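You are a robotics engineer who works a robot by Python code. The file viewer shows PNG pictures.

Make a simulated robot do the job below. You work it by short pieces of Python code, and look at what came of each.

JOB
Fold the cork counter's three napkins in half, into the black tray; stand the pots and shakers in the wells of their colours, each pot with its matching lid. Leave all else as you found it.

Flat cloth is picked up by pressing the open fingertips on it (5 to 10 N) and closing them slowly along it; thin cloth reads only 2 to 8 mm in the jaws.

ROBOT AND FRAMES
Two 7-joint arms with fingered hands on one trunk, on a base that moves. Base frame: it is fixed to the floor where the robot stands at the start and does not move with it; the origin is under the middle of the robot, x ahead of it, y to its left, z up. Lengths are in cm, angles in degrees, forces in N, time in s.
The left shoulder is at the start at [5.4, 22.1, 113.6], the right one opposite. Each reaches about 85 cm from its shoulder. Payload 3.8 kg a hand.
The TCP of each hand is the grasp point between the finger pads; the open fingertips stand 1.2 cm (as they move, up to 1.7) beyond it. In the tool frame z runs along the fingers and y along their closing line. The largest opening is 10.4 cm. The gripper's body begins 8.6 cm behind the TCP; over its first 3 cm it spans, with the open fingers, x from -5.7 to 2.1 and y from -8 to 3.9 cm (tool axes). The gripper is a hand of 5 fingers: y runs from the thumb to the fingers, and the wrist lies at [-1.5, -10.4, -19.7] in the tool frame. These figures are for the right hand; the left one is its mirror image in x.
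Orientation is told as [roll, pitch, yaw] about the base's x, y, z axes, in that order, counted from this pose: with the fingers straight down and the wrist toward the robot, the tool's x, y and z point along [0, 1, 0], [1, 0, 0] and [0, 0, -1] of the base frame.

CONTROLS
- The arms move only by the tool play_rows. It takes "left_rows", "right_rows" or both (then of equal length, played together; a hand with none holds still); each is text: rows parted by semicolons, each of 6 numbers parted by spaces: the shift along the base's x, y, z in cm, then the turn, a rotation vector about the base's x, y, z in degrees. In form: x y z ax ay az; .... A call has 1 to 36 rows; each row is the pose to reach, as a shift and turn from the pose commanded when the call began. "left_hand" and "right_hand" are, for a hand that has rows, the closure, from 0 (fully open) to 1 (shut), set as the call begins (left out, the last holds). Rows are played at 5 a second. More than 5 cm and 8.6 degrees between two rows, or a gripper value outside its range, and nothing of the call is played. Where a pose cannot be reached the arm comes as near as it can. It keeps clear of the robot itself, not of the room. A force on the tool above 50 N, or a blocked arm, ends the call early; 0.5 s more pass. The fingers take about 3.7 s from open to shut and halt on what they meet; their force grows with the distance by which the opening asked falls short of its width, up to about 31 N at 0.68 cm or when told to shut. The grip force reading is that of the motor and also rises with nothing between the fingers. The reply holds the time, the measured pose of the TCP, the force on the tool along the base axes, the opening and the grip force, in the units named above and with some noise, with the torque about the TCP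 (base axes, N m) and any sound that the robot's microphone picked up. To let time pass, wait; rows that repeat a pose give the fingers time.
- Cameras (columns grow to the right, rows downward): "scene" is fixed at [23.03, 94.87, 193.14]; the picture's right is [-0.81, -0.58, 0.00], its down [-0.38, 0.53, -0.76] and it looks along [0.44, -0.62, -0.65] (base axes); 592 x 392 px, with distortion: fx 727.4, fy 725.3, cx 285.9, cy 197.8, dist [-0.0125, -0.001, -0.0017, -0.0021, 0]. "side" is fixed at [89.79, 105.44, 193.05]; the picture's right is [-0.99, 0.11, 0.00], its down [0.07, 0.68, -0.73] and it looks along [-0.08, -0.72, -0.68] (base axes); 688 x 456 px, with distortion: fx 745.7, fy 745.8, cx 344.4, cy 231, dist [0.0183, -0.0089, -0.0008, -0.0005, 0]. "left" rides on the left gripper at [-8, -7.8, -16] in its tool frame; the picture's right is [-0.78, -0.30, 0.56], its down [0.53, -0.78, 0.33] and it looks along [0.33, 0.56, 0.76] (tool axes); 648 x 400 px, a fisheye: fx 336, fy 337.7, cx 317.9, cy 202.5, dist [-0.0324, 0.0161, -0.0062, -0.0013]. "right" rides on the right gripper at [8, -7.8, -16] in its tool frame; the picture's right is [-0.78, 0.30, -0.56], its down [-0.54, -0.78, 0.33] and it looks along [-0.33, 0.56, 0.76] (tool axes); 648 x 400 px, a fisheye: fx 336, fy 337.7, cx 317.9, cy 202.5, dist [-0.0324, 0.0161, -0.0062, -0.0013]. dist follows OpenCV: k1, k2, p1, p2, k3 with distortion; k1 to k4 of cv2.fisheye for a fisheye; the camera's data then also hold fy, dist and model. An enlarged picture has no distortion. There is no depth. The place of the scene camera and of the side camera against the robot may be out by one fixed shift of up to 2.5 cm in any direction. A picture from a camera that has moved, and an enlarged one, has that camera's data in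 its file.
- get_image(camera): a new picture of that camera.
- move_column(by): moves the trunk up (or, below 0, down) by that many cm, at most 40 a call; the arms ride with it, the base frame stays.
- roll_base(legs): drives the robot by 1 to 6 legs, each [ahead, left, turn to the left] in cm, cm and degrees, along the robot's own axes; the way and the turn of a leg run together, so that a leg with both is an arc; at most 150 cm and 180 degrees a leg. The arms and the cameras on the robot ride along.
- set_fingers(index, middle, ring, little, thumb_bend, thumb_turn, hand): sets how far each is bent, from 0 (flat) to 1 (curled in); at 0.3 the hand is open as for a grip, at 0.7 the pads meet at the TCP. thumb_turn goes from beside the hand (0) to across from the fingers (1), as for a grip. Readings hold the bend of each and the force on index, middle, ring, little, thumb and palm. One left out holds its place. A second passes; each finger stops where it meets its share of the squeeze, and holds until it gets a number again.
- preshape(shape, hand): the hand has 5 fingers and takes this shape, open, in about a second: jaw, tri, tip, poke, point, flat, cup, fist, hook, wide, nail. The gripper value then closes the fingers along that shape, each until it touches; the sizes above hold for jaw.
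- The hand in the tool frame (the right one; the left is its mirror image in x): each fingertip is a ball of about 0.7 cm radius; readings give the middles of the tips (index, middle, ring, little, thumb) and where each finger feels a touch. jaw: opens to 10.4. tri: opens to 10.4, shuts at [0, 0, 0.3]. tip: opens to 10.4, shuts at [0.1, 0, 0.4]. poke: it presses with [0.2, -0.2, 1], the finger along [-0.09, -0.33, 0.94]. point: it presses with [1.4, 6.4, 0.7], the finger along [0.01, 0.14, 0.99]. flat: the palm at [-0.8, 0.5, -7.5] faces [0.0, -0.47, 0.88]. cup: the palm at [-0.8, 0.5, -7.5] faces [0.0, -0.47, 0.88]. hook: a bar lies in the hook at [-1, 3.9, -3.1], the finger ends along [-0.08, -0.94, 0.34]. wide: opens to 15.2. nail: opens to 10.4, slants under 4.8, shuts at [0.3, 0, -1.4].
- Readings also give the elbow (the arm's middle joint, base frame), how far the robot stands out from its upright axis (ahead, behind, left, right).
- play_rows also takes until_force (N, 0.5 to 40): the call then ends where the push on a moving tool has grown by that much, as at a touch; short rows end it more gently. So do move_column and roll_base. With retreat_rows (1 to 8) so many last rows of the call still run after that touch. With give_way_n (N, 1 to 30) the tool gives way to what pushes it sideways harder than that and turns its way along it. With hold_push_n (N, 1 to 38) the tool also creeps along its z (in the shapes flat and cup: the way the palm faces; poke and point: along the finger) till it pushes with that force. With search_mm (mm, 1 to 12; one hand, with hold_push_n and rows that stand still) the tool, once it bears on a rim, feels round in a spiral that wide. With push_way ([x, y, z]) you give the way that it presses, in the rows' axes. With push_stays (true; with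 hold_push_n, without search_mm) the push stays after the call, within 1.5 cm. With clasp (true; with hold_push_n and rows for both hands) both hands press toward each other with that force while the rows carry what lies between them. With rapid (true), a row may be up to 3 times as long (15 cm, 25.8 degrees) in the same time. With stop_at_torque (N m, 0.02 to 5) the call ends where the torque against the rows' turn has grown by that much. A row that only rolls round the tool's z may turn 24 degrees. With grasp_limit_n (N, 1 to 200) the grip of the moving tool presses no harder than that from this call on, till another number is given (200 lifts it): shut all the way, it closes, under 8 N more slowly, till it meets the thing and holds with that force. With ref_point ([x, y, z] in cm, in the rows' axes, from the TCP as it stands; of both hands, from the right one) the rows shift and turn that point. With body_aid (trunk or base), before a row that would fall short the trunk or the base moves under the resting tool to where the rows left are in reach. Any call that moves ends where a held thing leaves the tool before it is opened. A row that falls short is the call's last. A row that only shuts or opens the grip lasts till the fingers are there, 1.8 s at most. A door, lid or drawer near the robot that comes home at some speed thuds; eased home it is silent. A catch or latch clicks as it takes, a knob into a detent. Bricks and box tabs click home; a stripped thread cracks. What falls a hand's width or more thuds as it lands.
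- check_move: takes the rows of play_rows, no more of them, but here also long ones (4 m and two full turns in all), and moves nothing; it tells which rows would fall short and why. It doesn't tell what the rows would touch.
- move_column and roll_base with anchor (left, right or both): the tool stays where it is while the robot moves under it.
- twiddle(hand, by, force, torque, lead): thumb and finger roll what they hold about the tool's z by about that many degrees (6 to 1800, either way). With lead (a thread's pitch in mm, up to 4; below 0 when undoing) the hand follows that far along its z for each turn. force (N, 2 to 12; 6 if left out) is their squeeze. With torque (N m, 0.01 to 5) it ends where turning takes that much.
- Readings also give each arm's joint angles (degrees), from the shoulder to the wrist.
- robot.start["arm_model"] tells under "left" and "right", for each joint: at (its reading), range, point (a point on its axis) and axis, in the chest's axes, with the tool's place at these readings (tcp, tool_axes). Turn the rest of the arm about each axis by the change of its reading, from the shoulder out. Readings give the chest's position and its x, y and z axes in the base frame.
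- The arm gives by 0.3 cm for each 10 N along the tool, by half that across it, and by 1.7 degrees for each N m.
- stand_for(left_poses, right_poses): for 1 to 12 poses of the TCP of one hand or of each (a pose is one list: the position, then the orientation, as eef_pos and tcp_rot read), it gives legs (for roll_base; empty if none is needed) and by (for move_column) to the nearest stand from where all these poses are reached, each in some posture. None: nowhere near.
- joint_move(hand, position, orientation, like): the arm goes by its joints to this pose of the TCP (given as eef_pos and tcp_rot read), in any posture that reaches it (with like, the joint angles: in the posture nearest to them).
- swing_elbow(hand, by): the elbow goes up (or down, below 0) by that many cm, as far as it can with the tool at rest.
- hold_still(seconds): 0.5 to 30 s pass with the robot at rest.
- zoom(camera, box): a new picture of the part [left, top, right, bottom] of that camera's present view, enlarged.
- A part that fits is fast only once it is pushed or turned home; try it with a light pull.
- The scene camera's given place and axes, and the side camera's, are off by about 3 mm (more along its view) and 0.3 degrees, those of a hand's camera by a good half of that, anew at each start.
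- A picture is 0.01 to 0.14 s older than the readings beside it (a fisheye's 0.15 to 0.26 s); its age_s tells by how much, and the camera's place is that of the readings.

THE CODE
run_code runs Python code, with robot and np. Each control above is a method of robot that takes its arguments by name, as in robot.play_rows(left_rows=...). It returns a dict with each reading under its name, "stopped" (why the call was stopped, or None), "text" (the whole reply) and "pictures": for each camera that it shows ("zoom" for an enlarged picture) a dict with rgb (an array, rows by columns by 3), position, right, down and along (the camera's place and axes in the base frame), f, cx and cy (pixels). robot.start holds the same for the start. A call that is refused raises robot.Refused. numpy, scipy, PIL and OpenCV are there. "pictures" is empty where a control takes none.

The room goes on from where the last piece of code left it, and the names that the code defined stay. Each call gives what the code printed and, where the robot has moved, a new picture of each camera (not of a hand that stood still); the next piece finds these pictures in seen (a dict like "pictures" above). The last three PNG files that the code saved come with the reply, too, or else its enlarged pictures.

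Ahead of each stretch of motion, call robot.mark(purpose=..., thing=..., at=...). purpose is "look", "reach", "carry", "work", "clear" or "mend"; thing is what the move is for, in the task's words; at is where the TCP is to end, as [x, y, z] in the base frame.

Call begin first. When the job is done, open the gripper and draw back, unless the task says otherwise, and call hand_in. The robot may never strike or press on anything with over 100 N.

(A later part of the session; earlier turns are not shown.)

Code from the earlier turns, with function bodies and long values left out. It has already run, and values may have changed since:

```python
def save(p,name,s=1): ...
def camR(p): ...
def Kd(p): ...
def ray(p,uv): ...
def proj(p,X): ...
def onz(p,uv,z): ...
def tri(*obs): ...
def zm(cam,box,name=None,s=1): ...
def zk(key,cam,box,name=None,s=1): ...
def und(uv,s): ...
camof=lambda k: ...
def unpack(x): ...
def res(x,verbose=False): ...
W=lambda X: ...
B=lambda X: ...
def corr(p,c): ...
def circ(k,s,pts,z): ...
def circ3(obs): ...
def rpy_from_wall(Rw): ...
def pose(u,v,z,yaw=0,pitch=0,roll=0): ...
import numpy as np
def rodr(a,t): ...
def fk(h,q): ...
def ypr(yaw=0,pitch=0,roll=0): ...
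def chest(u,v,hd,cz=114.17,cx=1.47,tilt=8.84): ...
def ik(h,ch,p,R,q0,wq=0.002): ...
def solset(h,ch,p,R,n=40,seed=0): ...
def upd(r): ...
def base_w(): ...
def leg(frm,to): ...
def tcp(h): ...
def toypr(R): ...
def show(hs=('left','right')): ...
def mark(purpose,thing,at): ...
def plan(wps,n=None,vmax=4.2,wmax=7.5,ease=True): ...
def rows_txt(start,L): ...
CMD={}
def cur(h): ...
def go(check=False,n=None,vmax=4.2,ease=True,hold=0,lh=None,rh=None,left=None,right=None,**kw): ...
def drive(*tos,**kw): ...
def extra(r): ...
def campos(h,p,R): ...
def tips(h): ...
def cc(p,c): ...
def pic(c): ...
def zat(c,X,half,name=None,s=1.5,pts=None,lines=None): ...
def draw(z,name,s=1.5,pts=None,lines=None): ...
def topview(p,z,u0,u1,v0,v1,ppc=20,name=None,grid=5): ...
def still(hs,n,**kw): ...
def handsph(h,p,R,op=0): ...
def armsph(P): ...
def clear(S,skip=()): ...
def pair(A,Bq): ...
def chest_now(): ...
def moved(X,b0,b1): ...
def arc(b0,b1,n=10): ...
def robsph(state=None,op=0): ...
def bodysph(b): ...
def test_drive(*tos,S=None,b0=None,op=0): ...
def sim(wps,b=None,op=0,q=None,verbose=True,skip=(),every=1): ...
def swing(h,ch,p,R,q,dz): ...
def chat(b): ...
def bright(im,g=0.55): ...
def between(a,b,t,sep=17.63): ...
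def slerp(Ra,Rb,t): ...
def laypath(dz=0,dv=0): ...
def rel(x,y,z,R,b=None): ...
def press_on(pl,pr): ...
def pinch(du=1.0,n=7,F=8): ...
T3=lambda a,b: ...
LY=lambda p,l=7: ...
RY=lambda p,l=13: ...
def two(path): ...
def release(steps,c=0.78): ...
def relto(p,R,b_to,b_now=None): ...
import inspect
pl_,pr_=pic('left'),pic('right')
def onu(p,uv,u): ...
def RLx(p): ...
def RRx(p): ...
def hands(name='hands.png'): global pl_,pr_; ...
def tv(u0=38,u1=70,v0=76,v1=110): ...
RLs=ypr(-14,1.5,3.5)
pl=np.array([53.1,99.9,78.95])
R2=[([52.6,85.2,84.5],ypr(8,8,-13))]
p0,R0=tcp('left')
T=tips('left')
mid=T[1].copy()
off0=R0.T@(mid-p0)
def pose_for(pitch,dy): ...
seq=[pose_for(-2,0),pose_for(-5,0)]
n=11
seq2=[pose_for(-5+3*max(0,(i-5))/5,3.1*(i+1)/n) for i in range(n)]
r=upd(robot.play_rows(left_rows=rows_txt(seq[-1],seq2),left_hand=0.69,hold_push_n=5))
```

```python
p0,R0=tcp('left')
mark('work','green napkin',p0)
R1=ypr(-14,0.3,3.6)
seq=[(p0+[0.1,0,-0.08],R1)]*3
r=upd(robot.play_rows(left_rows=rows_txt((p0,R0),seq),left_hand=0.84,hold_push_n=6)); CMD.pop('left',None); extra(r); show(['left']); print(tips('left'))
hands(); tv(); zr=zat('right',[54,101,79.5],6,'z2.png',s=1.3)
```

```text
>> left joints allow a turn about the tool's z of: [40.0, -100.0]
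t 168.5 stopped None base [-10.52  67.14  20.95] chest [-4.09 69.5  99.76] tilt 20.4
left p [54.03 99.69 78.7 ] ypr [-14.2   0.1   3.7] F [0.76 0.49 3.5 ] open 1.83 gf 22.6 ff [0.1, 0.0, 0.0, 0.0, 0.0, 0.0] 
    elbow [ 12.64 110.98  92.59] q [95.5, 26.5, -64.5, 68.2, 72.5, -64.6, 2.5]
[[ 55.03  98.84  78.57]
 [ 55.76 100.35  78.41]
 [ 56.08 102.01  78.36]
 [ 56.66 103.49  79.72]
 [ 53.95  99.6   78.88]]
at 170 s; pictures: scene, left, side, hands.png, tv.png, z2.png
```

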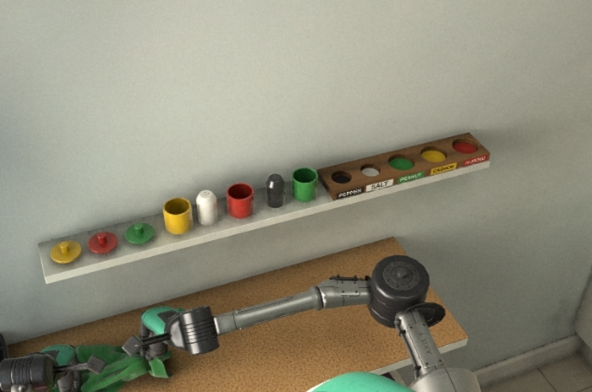

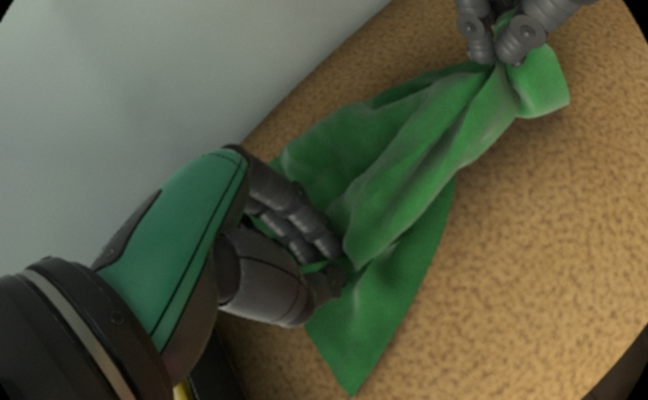

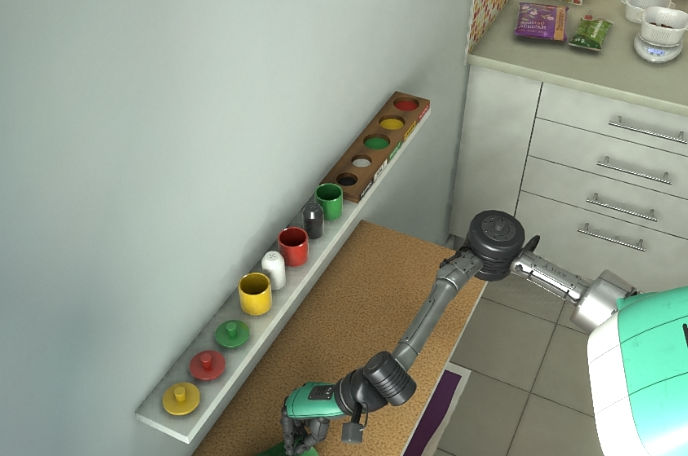

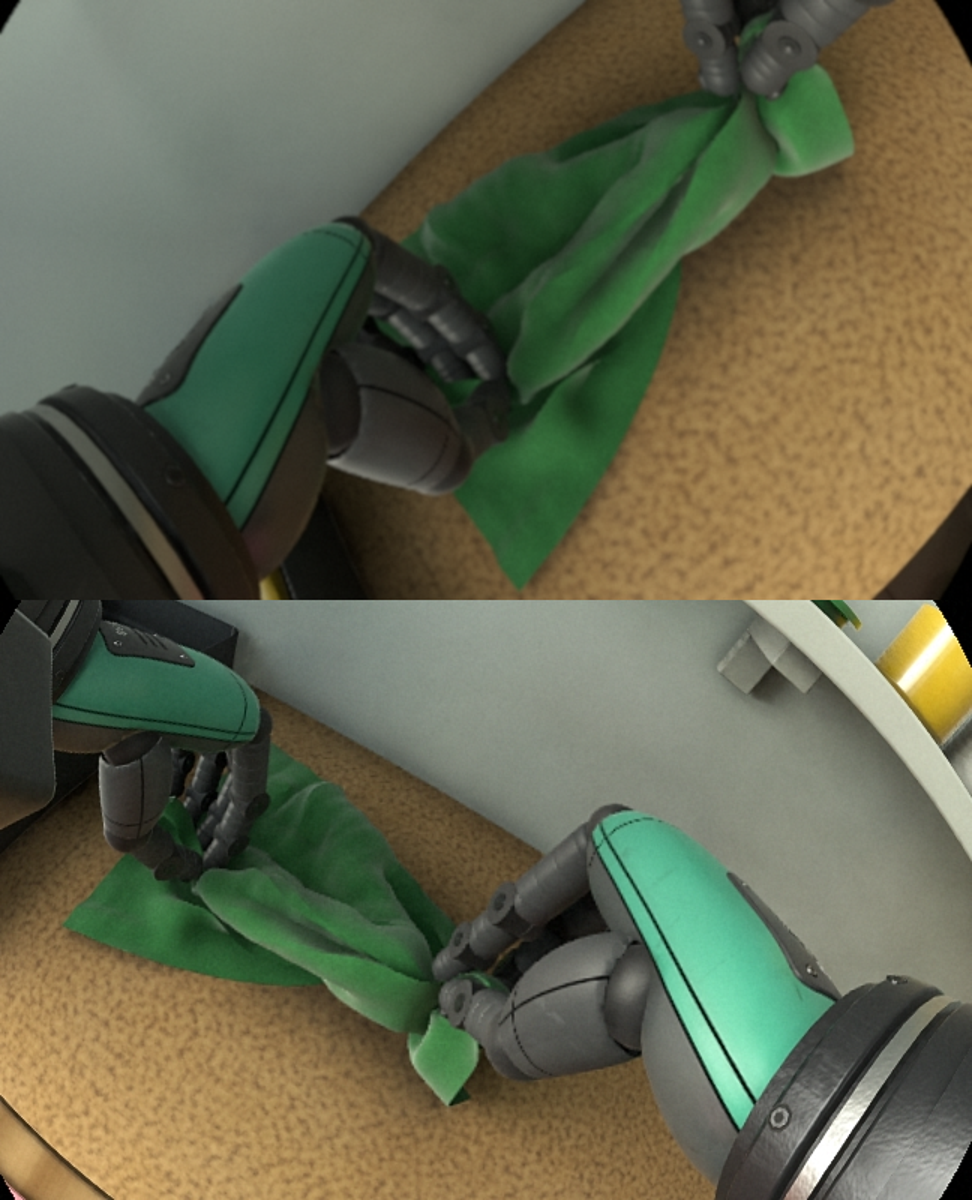

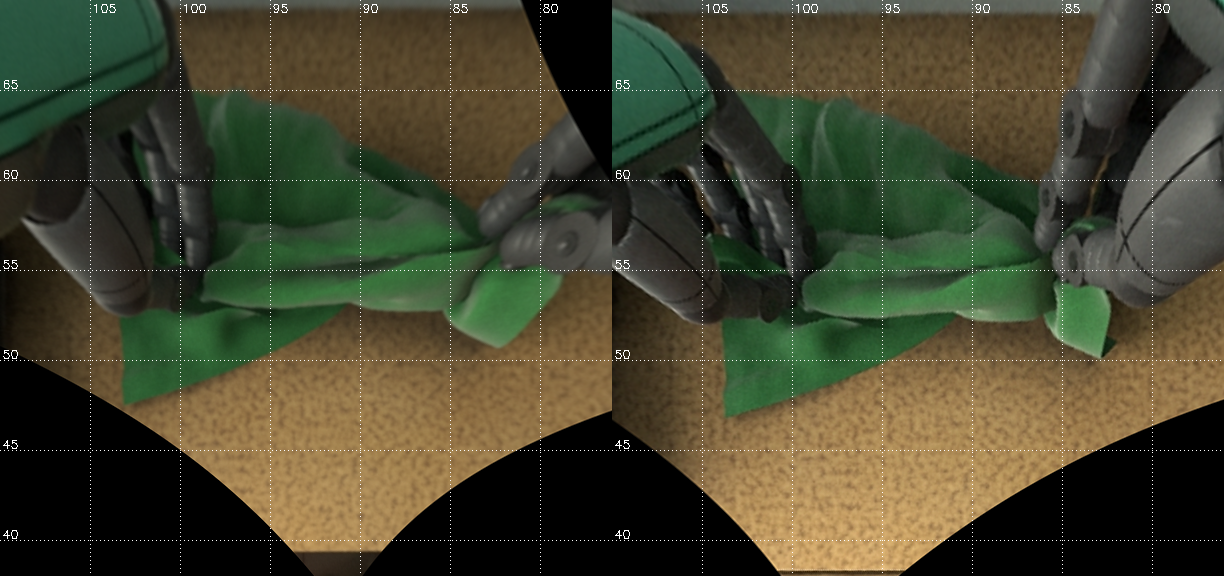

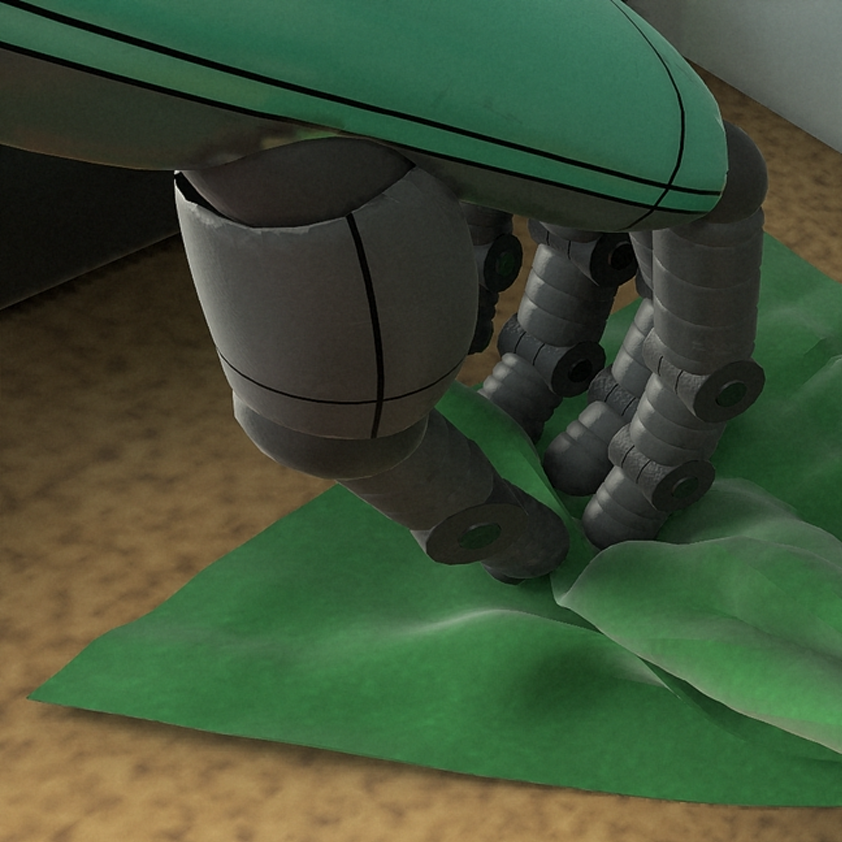

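```python
r=still(('left',),2,left_hand=1); extra(r); show(['left']); print(tips('left'))
if not r['stopped']:
    a=tcp('left')[0]; CMD.pop('left',None)
    mark('work','green napkin',[53.2,100.3,84.5])
    r=go(left=[([53.6,100.0,81.5],RLs),([53.2,100.5,84.6],ypr(-15,1,6))],vmax=1.6,lh=1); extra(r); show(['left']); print(tips('left'))
hands(); zr=zat('right',[54,101,82],10,'z2.png',s=1.3)
```

```text
>> left joints allow a turn about the tool's z of: [40.0, -100.0]
t 170.7 stopped None base [-10.51  67.14  20.85] chest [-4.14 69.43 99.77] tilt 20.4
left p [53.96 99.54 78.8 ] ypr [-14.2   0.1   3.9] F [-1.66 -1.3   3.7 ] open 0.46 gf 31.3 ff [0.0, 0.0, 0.0, 0.1, 0.1, 0.0] 
    elbow [ 12.64 110.98  92.59] q [95.5, 26.6, -64.4, 68.2, 72.7, -64.7, 2.5]
[[ 54.8   98.72  78.41]
 [ 55.08 100.37  78.39]
 [ 55.12 102.19  78.54]
 [ 55.73 103.57  79.84]
 [ 53.52  99.53  78.73]]
  >> left joints allow a turn about the tool's z of: [40.0, -110.0]
t 172.3 stopped None base [-10.51  67.14  20.85] chest [-4.06 69.48 99.76] tilt 20.4
left p [ 53.28 100.64  84.41] ypr [-14.8   0.8   5.5] F [ 0.05 -0.44 -0.3 ] open 0.32 gf 31.3 ff [0.0, 0.0, 0.1, 0.0, 0.0, 0.0] 
    elbow [ 12.52 111.61  94.48] q [99.2, 27.8, -60.6, 68.4, 76.2, -70.3, 1.1]
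[[ 54.14 100.01  84.04]
 [ 54.41 101.44  83.98]
 [ 54.31 103.25  84.11]
 [ 54.96 104.72  85.26]
 [ 52.96 100.64  84.2 ]]
at 172 s; pictures: scene, left, side, hands.png, z2.png
```

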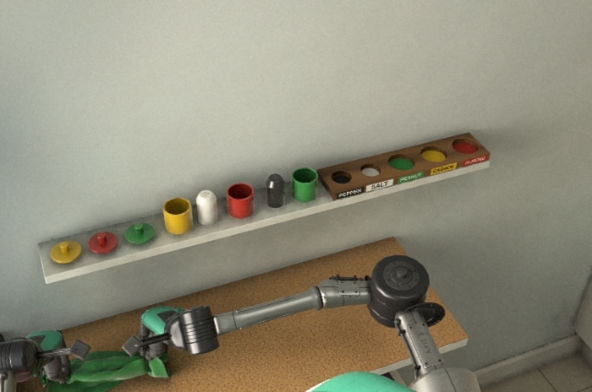

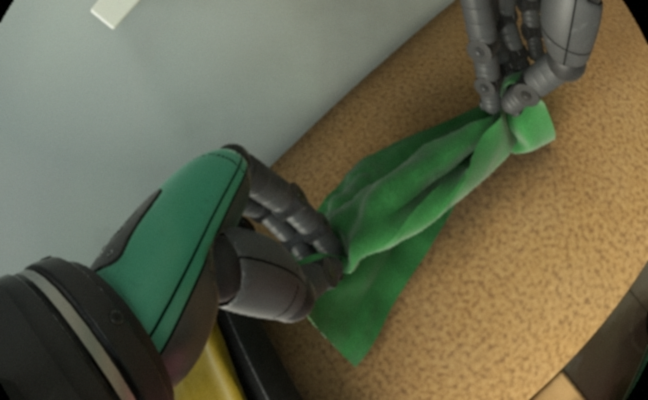

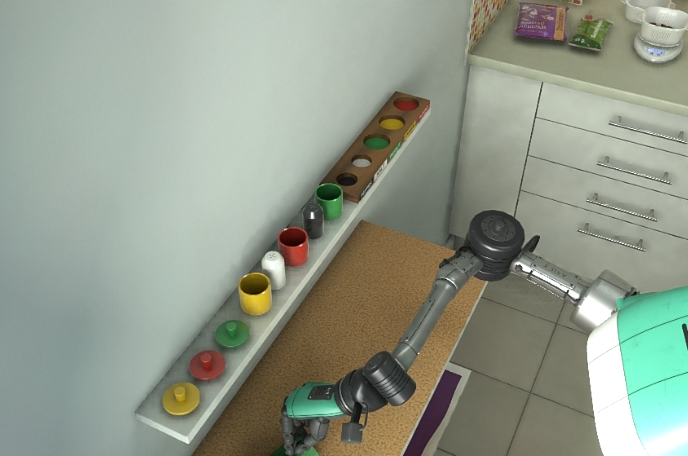

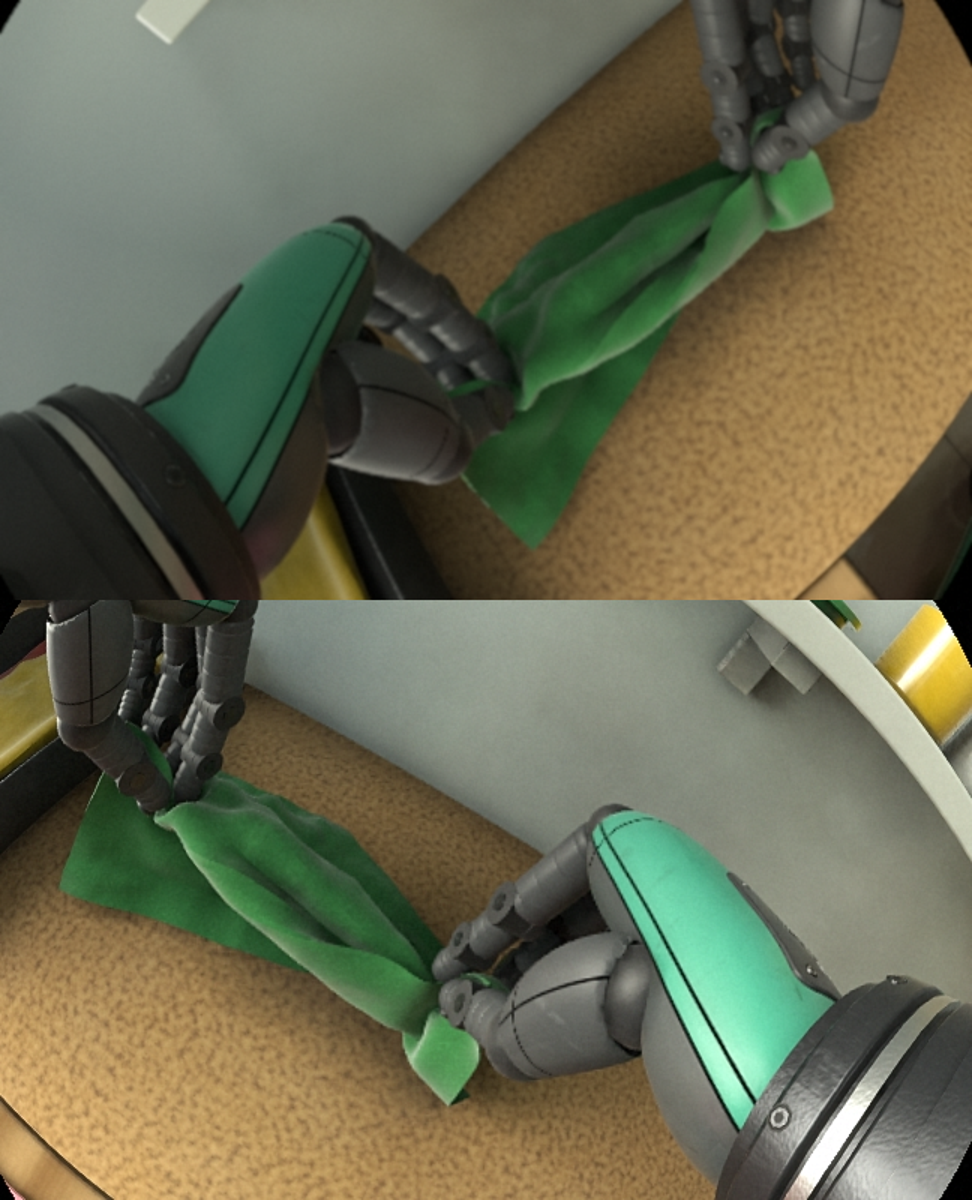

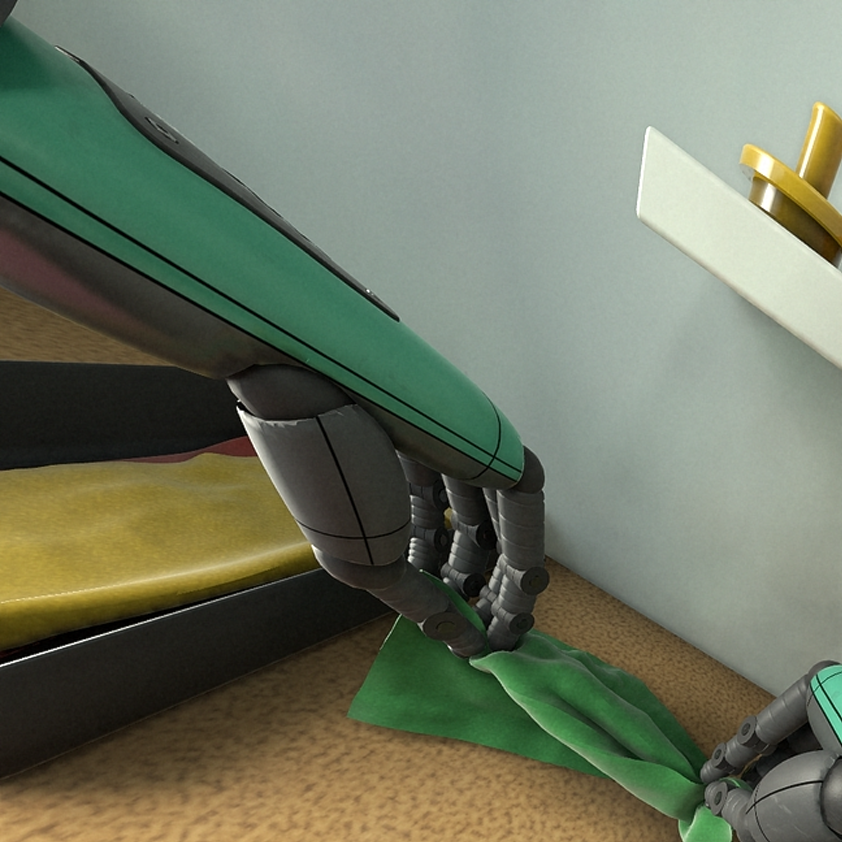

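```python
RL2=ypr(-16,1,7); RR3=ypr(2,1,-6)
L=[([52.4,101.4,90],RL2),([48.9,101.9,95.5],RL2)]; Rr=[([51.8,85.2,90],ypr(5,4,-9)),([48.4,85.3,95.5],RR3)]
sim({'left':L,'right':Rr},every=3)
mark('work','green napkin',L[-1][0])
r=go(left=L,right=Rr,vmax=2.5,hold=1); extra(r); show()
hands(); zs=zat('scene',[49,94,89],14,'z1.png',s=1.5)
```

```text
l [ 53. 101.  85.] e0.0 H(6.2, 'counter', 4) A(13.0, 'table', 0) el[ 13. 112.  95.]| r [52. 85. 85.] e0.0 H(5.9, 'counter', 8) A(17.9, 'shelf', 6) el[ 36.  46. 102.]| (3.9, (31, 31))
 l [ 52. 102.  91.] e0.0 H(5.7, 'shelf', 3) A(15.4, 'table', 0) el[ 13. 112.  97.]| r [51. 85. 91.] e0.0 H(6.0, 'shelf', 15) A(19.5, 'pots', 6) el[ 36.  48. 106.]| (3.3, (31, 31))
 l [ 49. 102.  96.] e0.0 H(8.5, 'shelf', 2) A(16.8, 'table', 0) el[ 11. 113.  99.]| r [48. 85. 95.] e0.0 H(8.5, 'shelf', 14) A(20.9, 'shelf', 0) el[ 35.  49. 108.]| (2.5, (31, 31))
{'left': array([108.,  32., -56.,  72.,  83., -82.,   3.]), 'right': array([ 131.,   27.,  -88.,   94., -109.,   92.,  -94.])}
  >> left joints allow a turn about the tool's z of: [50.0, -120.0]
  >> right joints allow a turn about the tool's z of: [80.0, -60.0]
t 174.4 stopped None base [-10.51  67.14  20.85] chest [-4.04 69.49 99.71] tilt 20.4
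left p [ 48.91 101.99  95.26] ypr [-15.6   0.9   6.7] F [ 0.26 -1.14 -0.1 ] open 0.32 gf 31.4 ff [0.0, 0.1, 0.0, 0.1, 0.0, 0.1] 
    elbow [ 11.02 113.4   98.8 ] q [107.7, 32.3, -56.2, 72.8, 82.4, -81.9, 3.3]
right p [48.31 85.42 95.09] ypr [ 2.   0.2 -5.7] F [-0.1   0.89 -0.2 ] open 0.0 gf 30.7 ff [0.0, 0.0, 0.0, 0.0, 0.1, 0.0] 
    elbow [ 35.13  49.47 107.71] q [130.1, 26.8, -87.0, 93.8, -108.4, 92.6, -94.3]
at 175 s; pictures: scene, right, left, side, hands.png, z1.png
```

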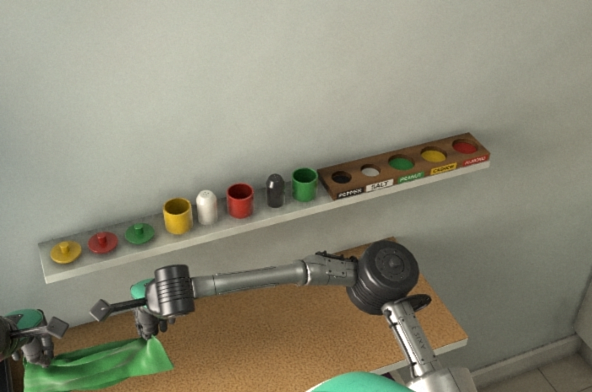

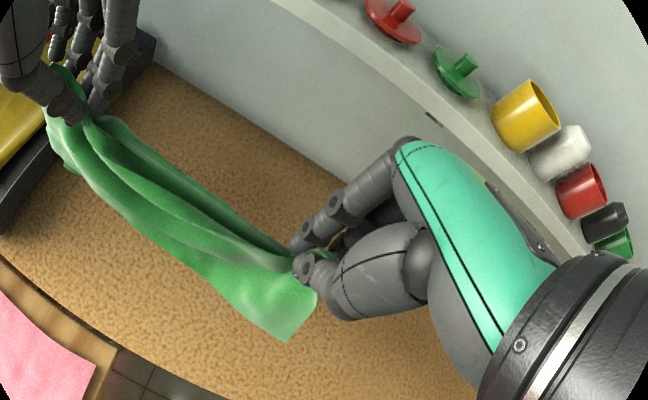

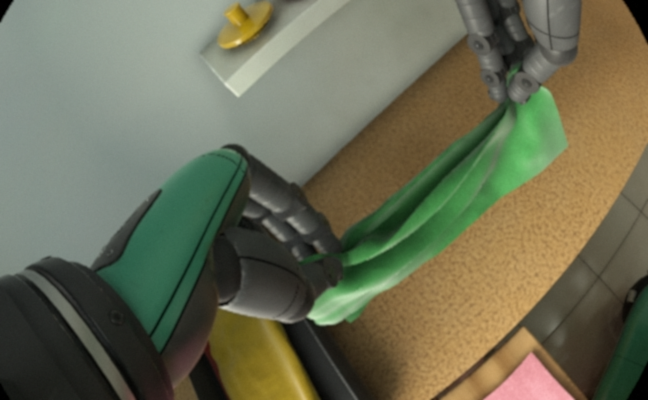

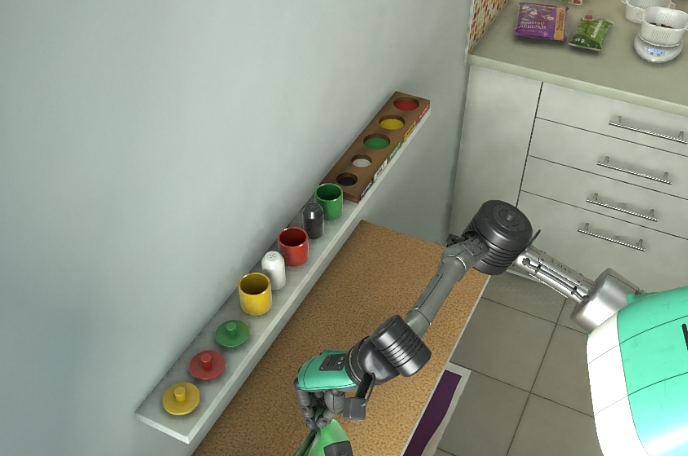

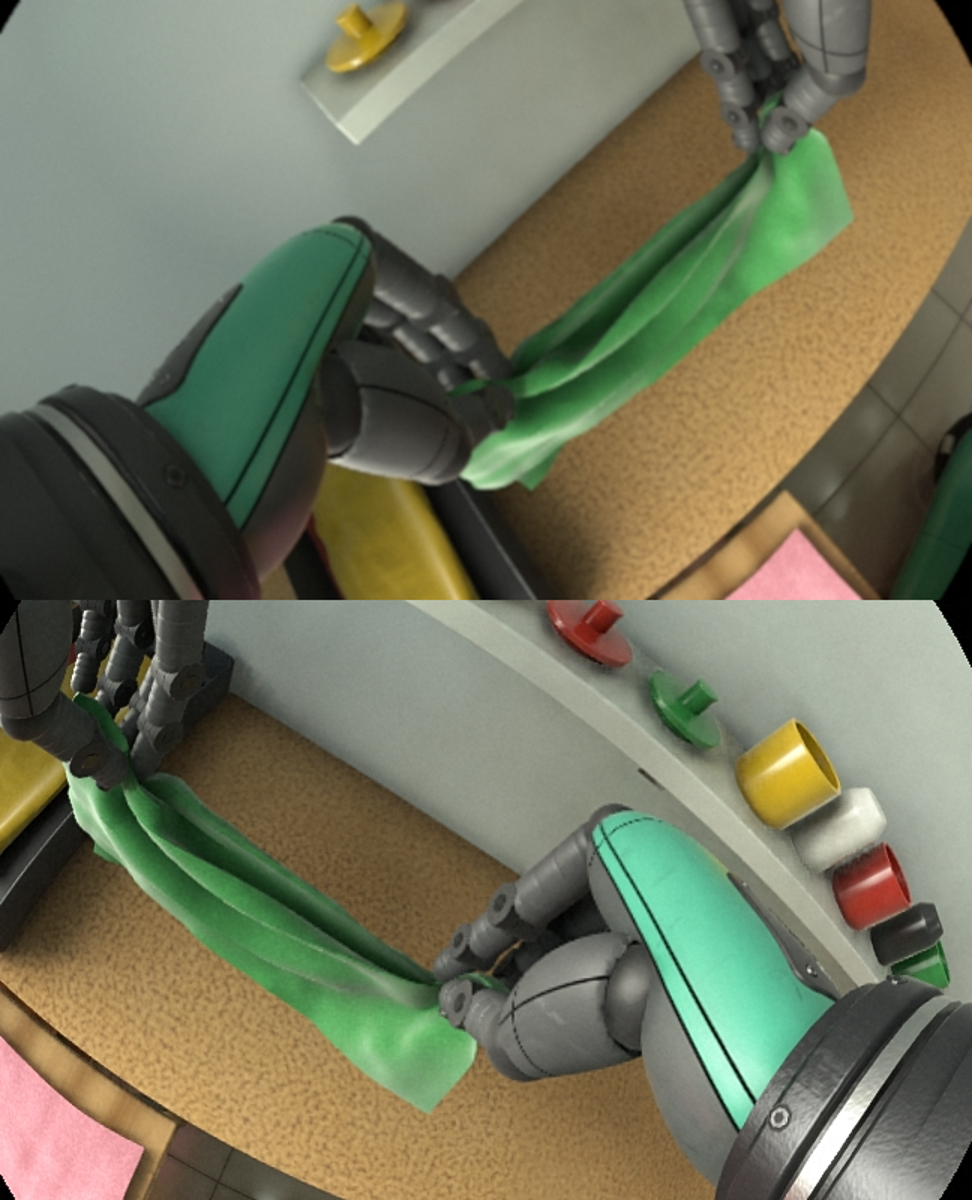

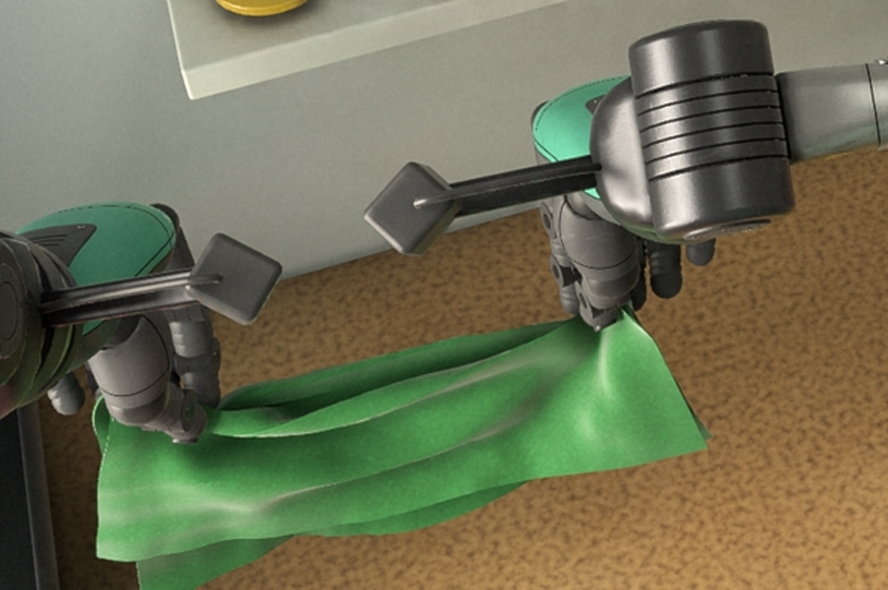

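```python
zl=cc(zm('left',[280,240,400,360]),'left'); draw(zl,'z2.png',1.2)
zr=cc(zm('right',[10,80,130,200]),'right'); draw(zr,'z3.png',1.2)
fl=tri((pl_,(532/1.5,488/1.5)),(pr_,(97/1.5,253/1.5))); print('far left',fl, proj(zs,fl[0])*1.5)
for u in (45,46,47,48): 
    X=onu(zs,np.array([98,557])/1.5,u); print(u,X.round(1),(proj(pl_,X)*1.5).round(),(proj(pr_,X)*1.5).round()+[0,600])
print('near right',tri((pl_,(852/1.5,217/1.5)),(pr_,(430/1.5,511/1.5)),(zs,np.array([704,450])/1.5)))
```

```text
far left (array([ 48.23, 105.26,  85.44]), [0.14, 0.14]) [152.82 603.03]
45 [ 45.  106.   93.5] [488. 544.] [ 16. 807.]
46 [ 46.  106.2  92.2] [487. 528.] [ 35. 805.]
47 [ 47.  106.4  90.9] [486. 514.] [ 52. 803.]
48 [ 48.  106.5  89.7] [485. 501.] [ 67. 801.]
near right (array([45.08, 82.51, 88.36]), [0.28, 0.28, 0.04])
at 175 s; pictures: z2.png, z3.png
```

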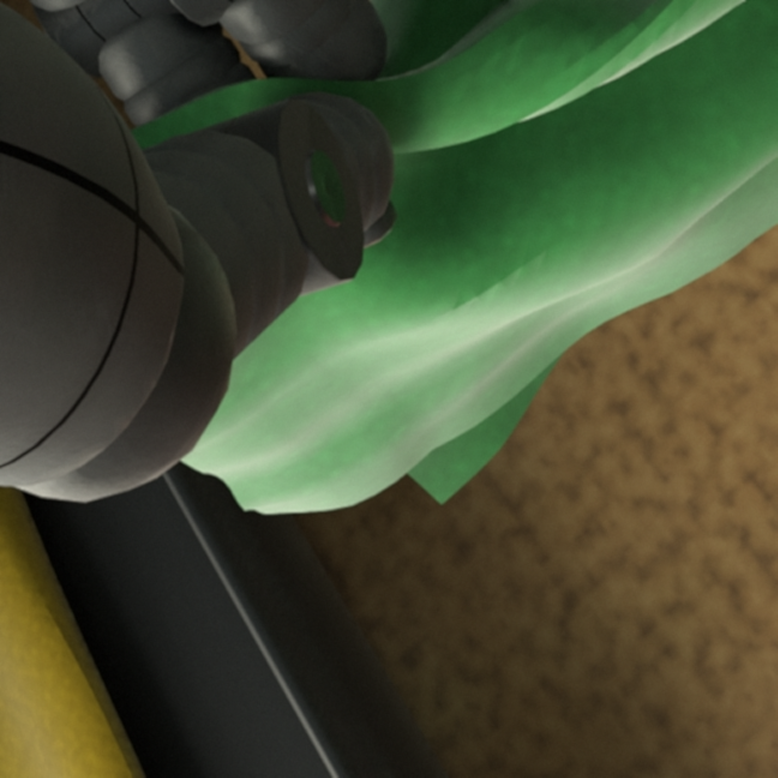

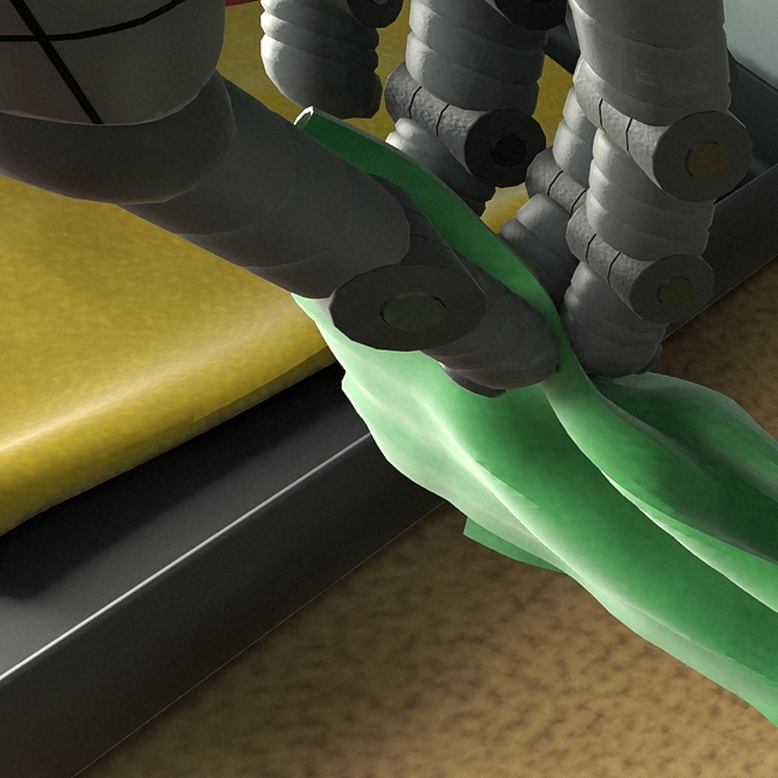

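```python
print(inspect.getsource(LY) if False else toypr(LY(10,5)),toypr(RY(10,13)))
T_=(0.8,65.5,59.3)
test_drive(T_)
for h in('left','right'):
    p,R=relto(*tcp(h),T_); print(h,p.round(1),toypr(R).round(1))
```

```text
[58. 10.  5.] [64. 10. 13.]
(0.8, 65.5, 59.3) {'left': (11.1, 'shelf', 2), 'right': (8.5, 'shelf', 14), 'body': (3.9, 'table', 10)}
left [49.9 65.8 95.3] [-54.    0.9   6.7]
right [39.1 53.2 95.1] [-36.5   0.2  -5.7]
at 175 s; pictures: none, as the robot has not moved
```

```python
def after(h,b):
    p,R=tcp(h); q_,Rz=moved(p,base_w(),np.array(b,float)); return q_,Rz@R
A={h:after(h,T_) for h in('left','right')}
for h in A: print(h,A[h][0].round(1),toypr(A[h][1]).round(1))
SEP=16.6
def swing_path(A,endL,endR,ts=(0.33,0.66,1.0),zs=None):
    L=[];Rr=[]
    for i,t in enumerate(ts):
        a,b=between((A['left'][0],A['right'][0]),(endL[0],endR[0]),t,SEP)
        if zs is not None: a[2]=b[2]=zs[i]
        L.append((a,slerp(A['left'][1],endL[1],t))); Rr.append((b,slerp(A['right'][1],endR[1],t)))
    return L,Rr
uR=63.0; uL=uR-SEP
def LYg(p): return ypr(56,p,12-0.3*p)
def RYg(p): return ypr(64,p,14-0.1*p)
endL=(np.array([uL,113.6,93.5]),LYg(5)); endR=(np.array([uR,113.6,93.5]),RYg(5))
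L,Rr=swing_path(A,endL,endR)
lay=[(113.8,90.6,5),(119.6,86.3,8),(124,81.8,10)]
L2=[([uL,v,z],LYg(p)) for v,z,p in lay]; R2=[([uR,v-0.5*(i/2),z-0.5*(i<2)],RYg(p)) for i,(v,z,p) in enumerate(lay)]
q,_=sim({'left':L+L2,'right':Rr+R2},b=T_,every=2)
```

```text
left [ 25.7 129.7  95.3] [22.9  0.9  6.7]
right [ 35.5 116.4  95.1] [40.4  0.2 -5.7]
 l [ 26. 129.  95.] e0.0 H(17.7, 'trayF', 0) A(16.7, 'table', 0) el[-11. 115.  99.]| r [ 36. 116.  95.] e0.0 H(12.1, 'trayFr', 4) A(8.5, 'shelf', 0) el[ 48.  80. 108.]| (2.2, (31, 31))
 l [ 28. 127.  95.] e0.0 H(15.9, 'trayFr', 0) A(16.6, 'table', 0) el[-10. 115.  99.]| r [ 40. 116.  95.] e0.0 H(11.8, 'trayFr', 4) A(7.1, 'shelf', 0) el[ 49.  78. 107.]| (1.6, (31, 31))
 l [ 31. 125.  95.] e0.0 H(14.0, 'trayFr', 0) A(16.7, 'table', 0) el[ -9. 115.  99.]| r [ 44. 115.  95.] e0.0 H(12.0, 'trayFr', 25) A(5.9, 'shelf', 0) el[ 50.  76. 107.]| (1.2, (31, 31))
 l [ 34. 123.  94.] e0.0 H(12.4, 'trayFr', 0) A(16.9, 'table', 0) el[ -7. 115.  99.]| r [ 49. 115.  94.] e0.0 H(11.7, 'trayN', 25) A(4.8, 'shelf', 0) el[ 51.  75. 106.]| (1.2, (31, 31))
 l [ 37. 120.  94.] e0.0 H(11.3, 'trayFr', 4) A(17.4, 'table', 0) el[ -4. 114.  99.]| r [ 53. 114.  94.] e0.0 H(11.3, 'wall', 14) A(4.0, 'shelf', 0) el[ 52.  73. 106.]| (1.6, (31, 31))
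 l [ 41. 117.  94.] e0.0 H(10.7, 'trayFr', 4) A(18.1, 'table', 0) el[ -1. 113. 100.]| r [ 57. 114.  94.] e0.0 H(7.2, 'wall', 14) A(3.5, 'shelf', 0) el[ 52.  73. 105.]| (2.6, (31, 31))
 l [ 45. 114.  94.] e0.0 H(10.9, 'trayFr', 8) A(18.9, 'table', 7) el[  3. 110. 101.]| r [ 62. 114.  94.] e0.0 H(3.2, 'wall', 14) A(3.1, 'shelf', 0) el[ 53.  72. 105.]| (2.2, (22, 31))
 l [ 46. 114.  93.] e0.0 H(9.6, 'trayN', 25) A(18.6, 'table', 0) el[  4. 110. 101.]| r [ 63. 114.  92.] e0.0 H(2.1, 'wall', 14) A(2.7, 'shelf', 0) el[ 53.  72. 104.]| (1.8, (19, 31))
 l [ 46. 115.  89.] e0.0 H(6.7, 'trayN', 25) A(16.8, 'table', 0) el[  4. 110.  99.]| r [ 63. 115.  89.] e0.0 H(2.1, 'wall', 14) A(2.4, 'shelf', 0) el[ 53.  73. 103.]| (1.6, (19, 31))
 l [ 46. 119.  87.] e0.0 H(4.9, 'trayFr', 8) A(15.7, 'table', 0) el[  3. 111.  98.]| r [ 63. 119.  86.] e0.0 H(2.2, 'wall', 14) A(3.5, 'shelf', 0) el[ 52.  76. 102.]| (1.7, (19, 31))
 l [ 46. 122.  84.] e0.0 H(2.4, 'trayFr', 12) A(14.4, 'table', 0) el[  3. 111.  96.]| r [ 63. 122.  84.] e0.0 H(2.3, 'wall', 14) A(3.9, 'shelf', 4) el[ 51.  78. 101.]| (1.9, (22, 31))
 l [ 46. 124.  82.] e0.0 H(1.1, 'trayF', 12) A(13.6, 'table', 0) el[  3. 111.  96.]| r [ 63. 124.  82.] e0.0 H(2.3, 'wall', 14) A(4.5, 'shelf', 3) el[ 50.  80. 100.]| (1.9, (22, 31))
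{'left': array([104.,   4., -78.,  63.,  43., -64.,  64.]), 'right': array([ 114.,   31.,  -95.,   58., -119.,   51., -151.])}
at 175 s; pictures: none, as the robot has not moved
```

```python
mark('carry','green napkin',endL[0])
r=drive(T_); extra(r); show()
A={h:tcp(h) for h in('left','right')}
def LYg(p): return ypr(55,p,13-0.3*p)
endL=(np.array([uL,113.6,93.0]),LYg(5)); endR=(np.array([uR,113.6,93.0]),RYg(5))
L,Rr=swing_path(A,endL,endR)
for i in(0,1):
    y,p,l=toypr(L[i][1]); L[i]=(L[i][0],ypr(y-2,p,l+4))
q,_=sim({'left':L,'right':Rr},every=2)
```

```text
t 177.2 stopped None base [ 1.1  65.48 59.65] chest [ 4.25 71.67 99.75] tilt 20.4
left p [ 25.32 130.13  95.23] ypr [23.   0.9  6.8] F [ 1.09 -0.96 -0.3 ] open 0.32 gf 31.1 ff [0.0, 0.0, 0.0, 0.1, 0.0, 0.0] 
    elbow [-11.38 115.27  98.79] q [107.7, 32.3, -56.2, 72.8, 82.4, -81.8, 3.2]
right p [ 35.15 116.82  95.08] ypr [40.7  0.2 -5.7] F [-0.64  1.37 -0.1 ] open 0.0 gf 31.3 ff [0.1, 0.1, 0.0, 0.0, 0.0, 0.0] 
    elbow [ 47.28  80.47 107.79] q [130.1, 26.7, -87.0, 93.7, -108.4, 92.6, -94.3]
 l [ 26. 130.  95.] e0.0 H(17.9, 'trayF', 0) A(16.7, 'table', 0) el[-11. 115.  99.]| r [ 36. 117.  95.] e0.0 H(12.2, 'trayFr', 4) A(8.7, 'shelf', 0) el[ 48.  80. 108.]| (2.4, (31, 31))
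 l [ 28. 128.  95.] e0.0 H(15.9, 'trayFr', 0) A(16.2, 'table', 0) el[-10. 115.  98.]| r [ 40. 116.  95.] e0.0 H(11.7, 'trayFr', 4) A(7.1, 'shelf', 0) el[ 49.  78. 107.]| (2.7, (31, 31))
 l [ 32. 125.  94.] e0.0 H(13.7, 'trayFr', 0) A(16.0, 'table', 0) el[ -9. 115.  98.]| r [ 45. 115.  94.] e0.0 H(11.9, 'trayFr', 25) A(5.7, 'shelf', 0) el[ 51.  76. 106.]| (2.6, (31, 31))
 l [ 35. 122.  94.] e0.0 H(11.9, 'trayFr', 0) A(16.1, 'table', 0) el[ -7. 115.  98.]| r [ 50. 115.  94.] e0.0 H(11.4, 'trayN', 25) A(4.6, 'shelf', 0) el[ 51.  75. 106.]| (2.6, (31, 31))
 l [ 38. 120.  94.] e0.0 H(10.6, 'trayFr', 4) A(16.5, 'table', 0) el[ -4. 114.  99.]| r [ 54. 114.  94.] e0.0 H(10.1, 'wall', 14) A(3.7, 'shelf', 0) el[ 52.  73. 105.]| (2.8, (31, 31))
 l [ 42. 117.  93.] e0.0 H(10.1, 'trayFr', 8) A(17.5, 'table', 0) el[ -1. 113.  99.]| r [ 58. 114.  93.] e0.0 H(6.2, 'wall', 14) A(3.2, 'shelf', 0) el[ 52.  72. 105.]| (3.2, (31, 31))
 l [ 46. 114.  93.] e0.0 H(10.2, 'trayFr', 8) A(18.5, 'table', 0) el[  3. 111. 100.]| r [ 62. 114.  93.] e0.0 H(2.9, 'wall', 14) A(2.9, 'shelf', 0) el[ 53.  72. 104.]| (2.5, (22, 31))
 l [ 46. 114.  93.] e0.0 H(10.1, 'trayN', 25) A(18.8, 'table', 0) el[  4. 110. 101.]| r [ 63. 114.  93.] e0.0 H(2.1, 'wall', 14) A(2.8, 'shelf', 0) el[ 53.  72. 104.]| (2.1, (19, 31))
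{'left': array([113.,   0., -71.,  71.,  53., -81.,  68.]), 'right': array([ 126.,   48.,  -92.,   78., -111.,   69., -156.])}
at 177 s; pictures: scene, right, left, side
```

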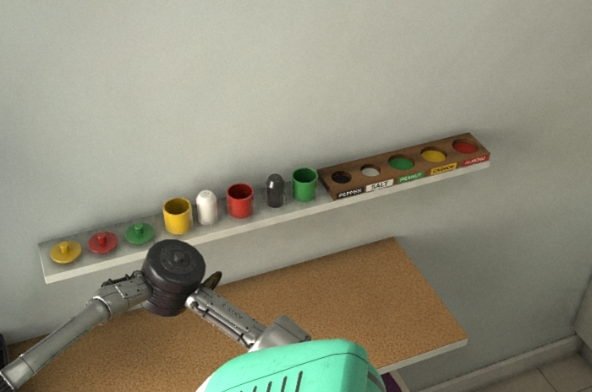

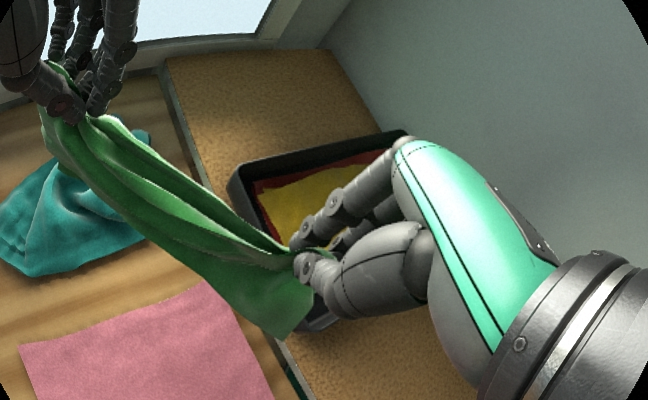

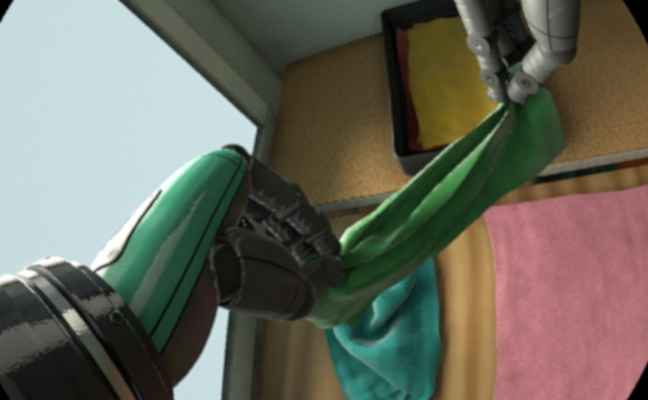

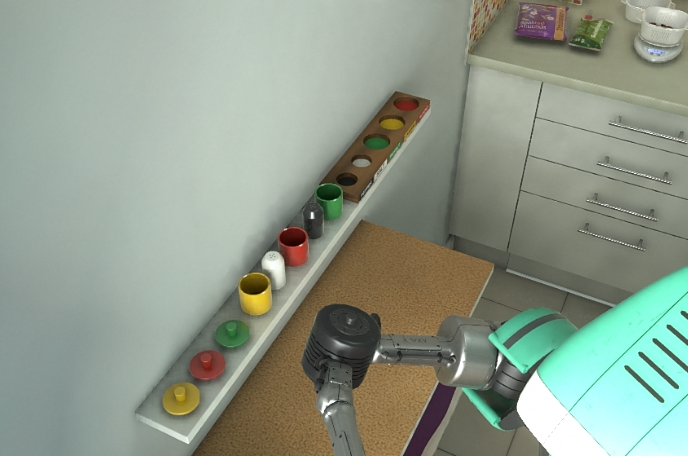

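```python
r=go(left=L,right=Rr,vmax=3.2,hold=1); extra(r); show()
hands()
```

```text
>> left joints allow a turn about the tool's z of: [90.0, -50.0]
  >> right joints allow a turn about the tool's z of: [100.0, -10.0]
t 181.0 stopped None base [ 1.08 65.47 59.55] chest [ 4.29 71.57 99.77] tilt 20.4
left p [ 46.54 113.4   93.03] ypr [55.1  5.1 11.7] F [ 4.27  0.01 -0.1 ] open 0.32 gf 30.7 ff [0.0, 0.1, 0.0, 0.0, 0.0, 0.1] 
    elbow [  4.21 109.72 100.6 ] q [112.7, 0.2, -70.7, 71.5, 51.8, -81.7, 67.7]
right p [ 63.11 113.42  92.98] ypr [64.   4.7 13.2] F [-4.04  0.37 -0.2 ] open 0.0 gf 31.5 ff [0.0, 0.0, 0.1, 0.1, 0.0, 0.0] 
    elbow [ 52.8   71.88 103.99] q [125.2, 47.5, -89.9, 77.9, -111.2, 70.0, -156.3]
at 181 s; pictures: scene, right, left, side, hands.png
```

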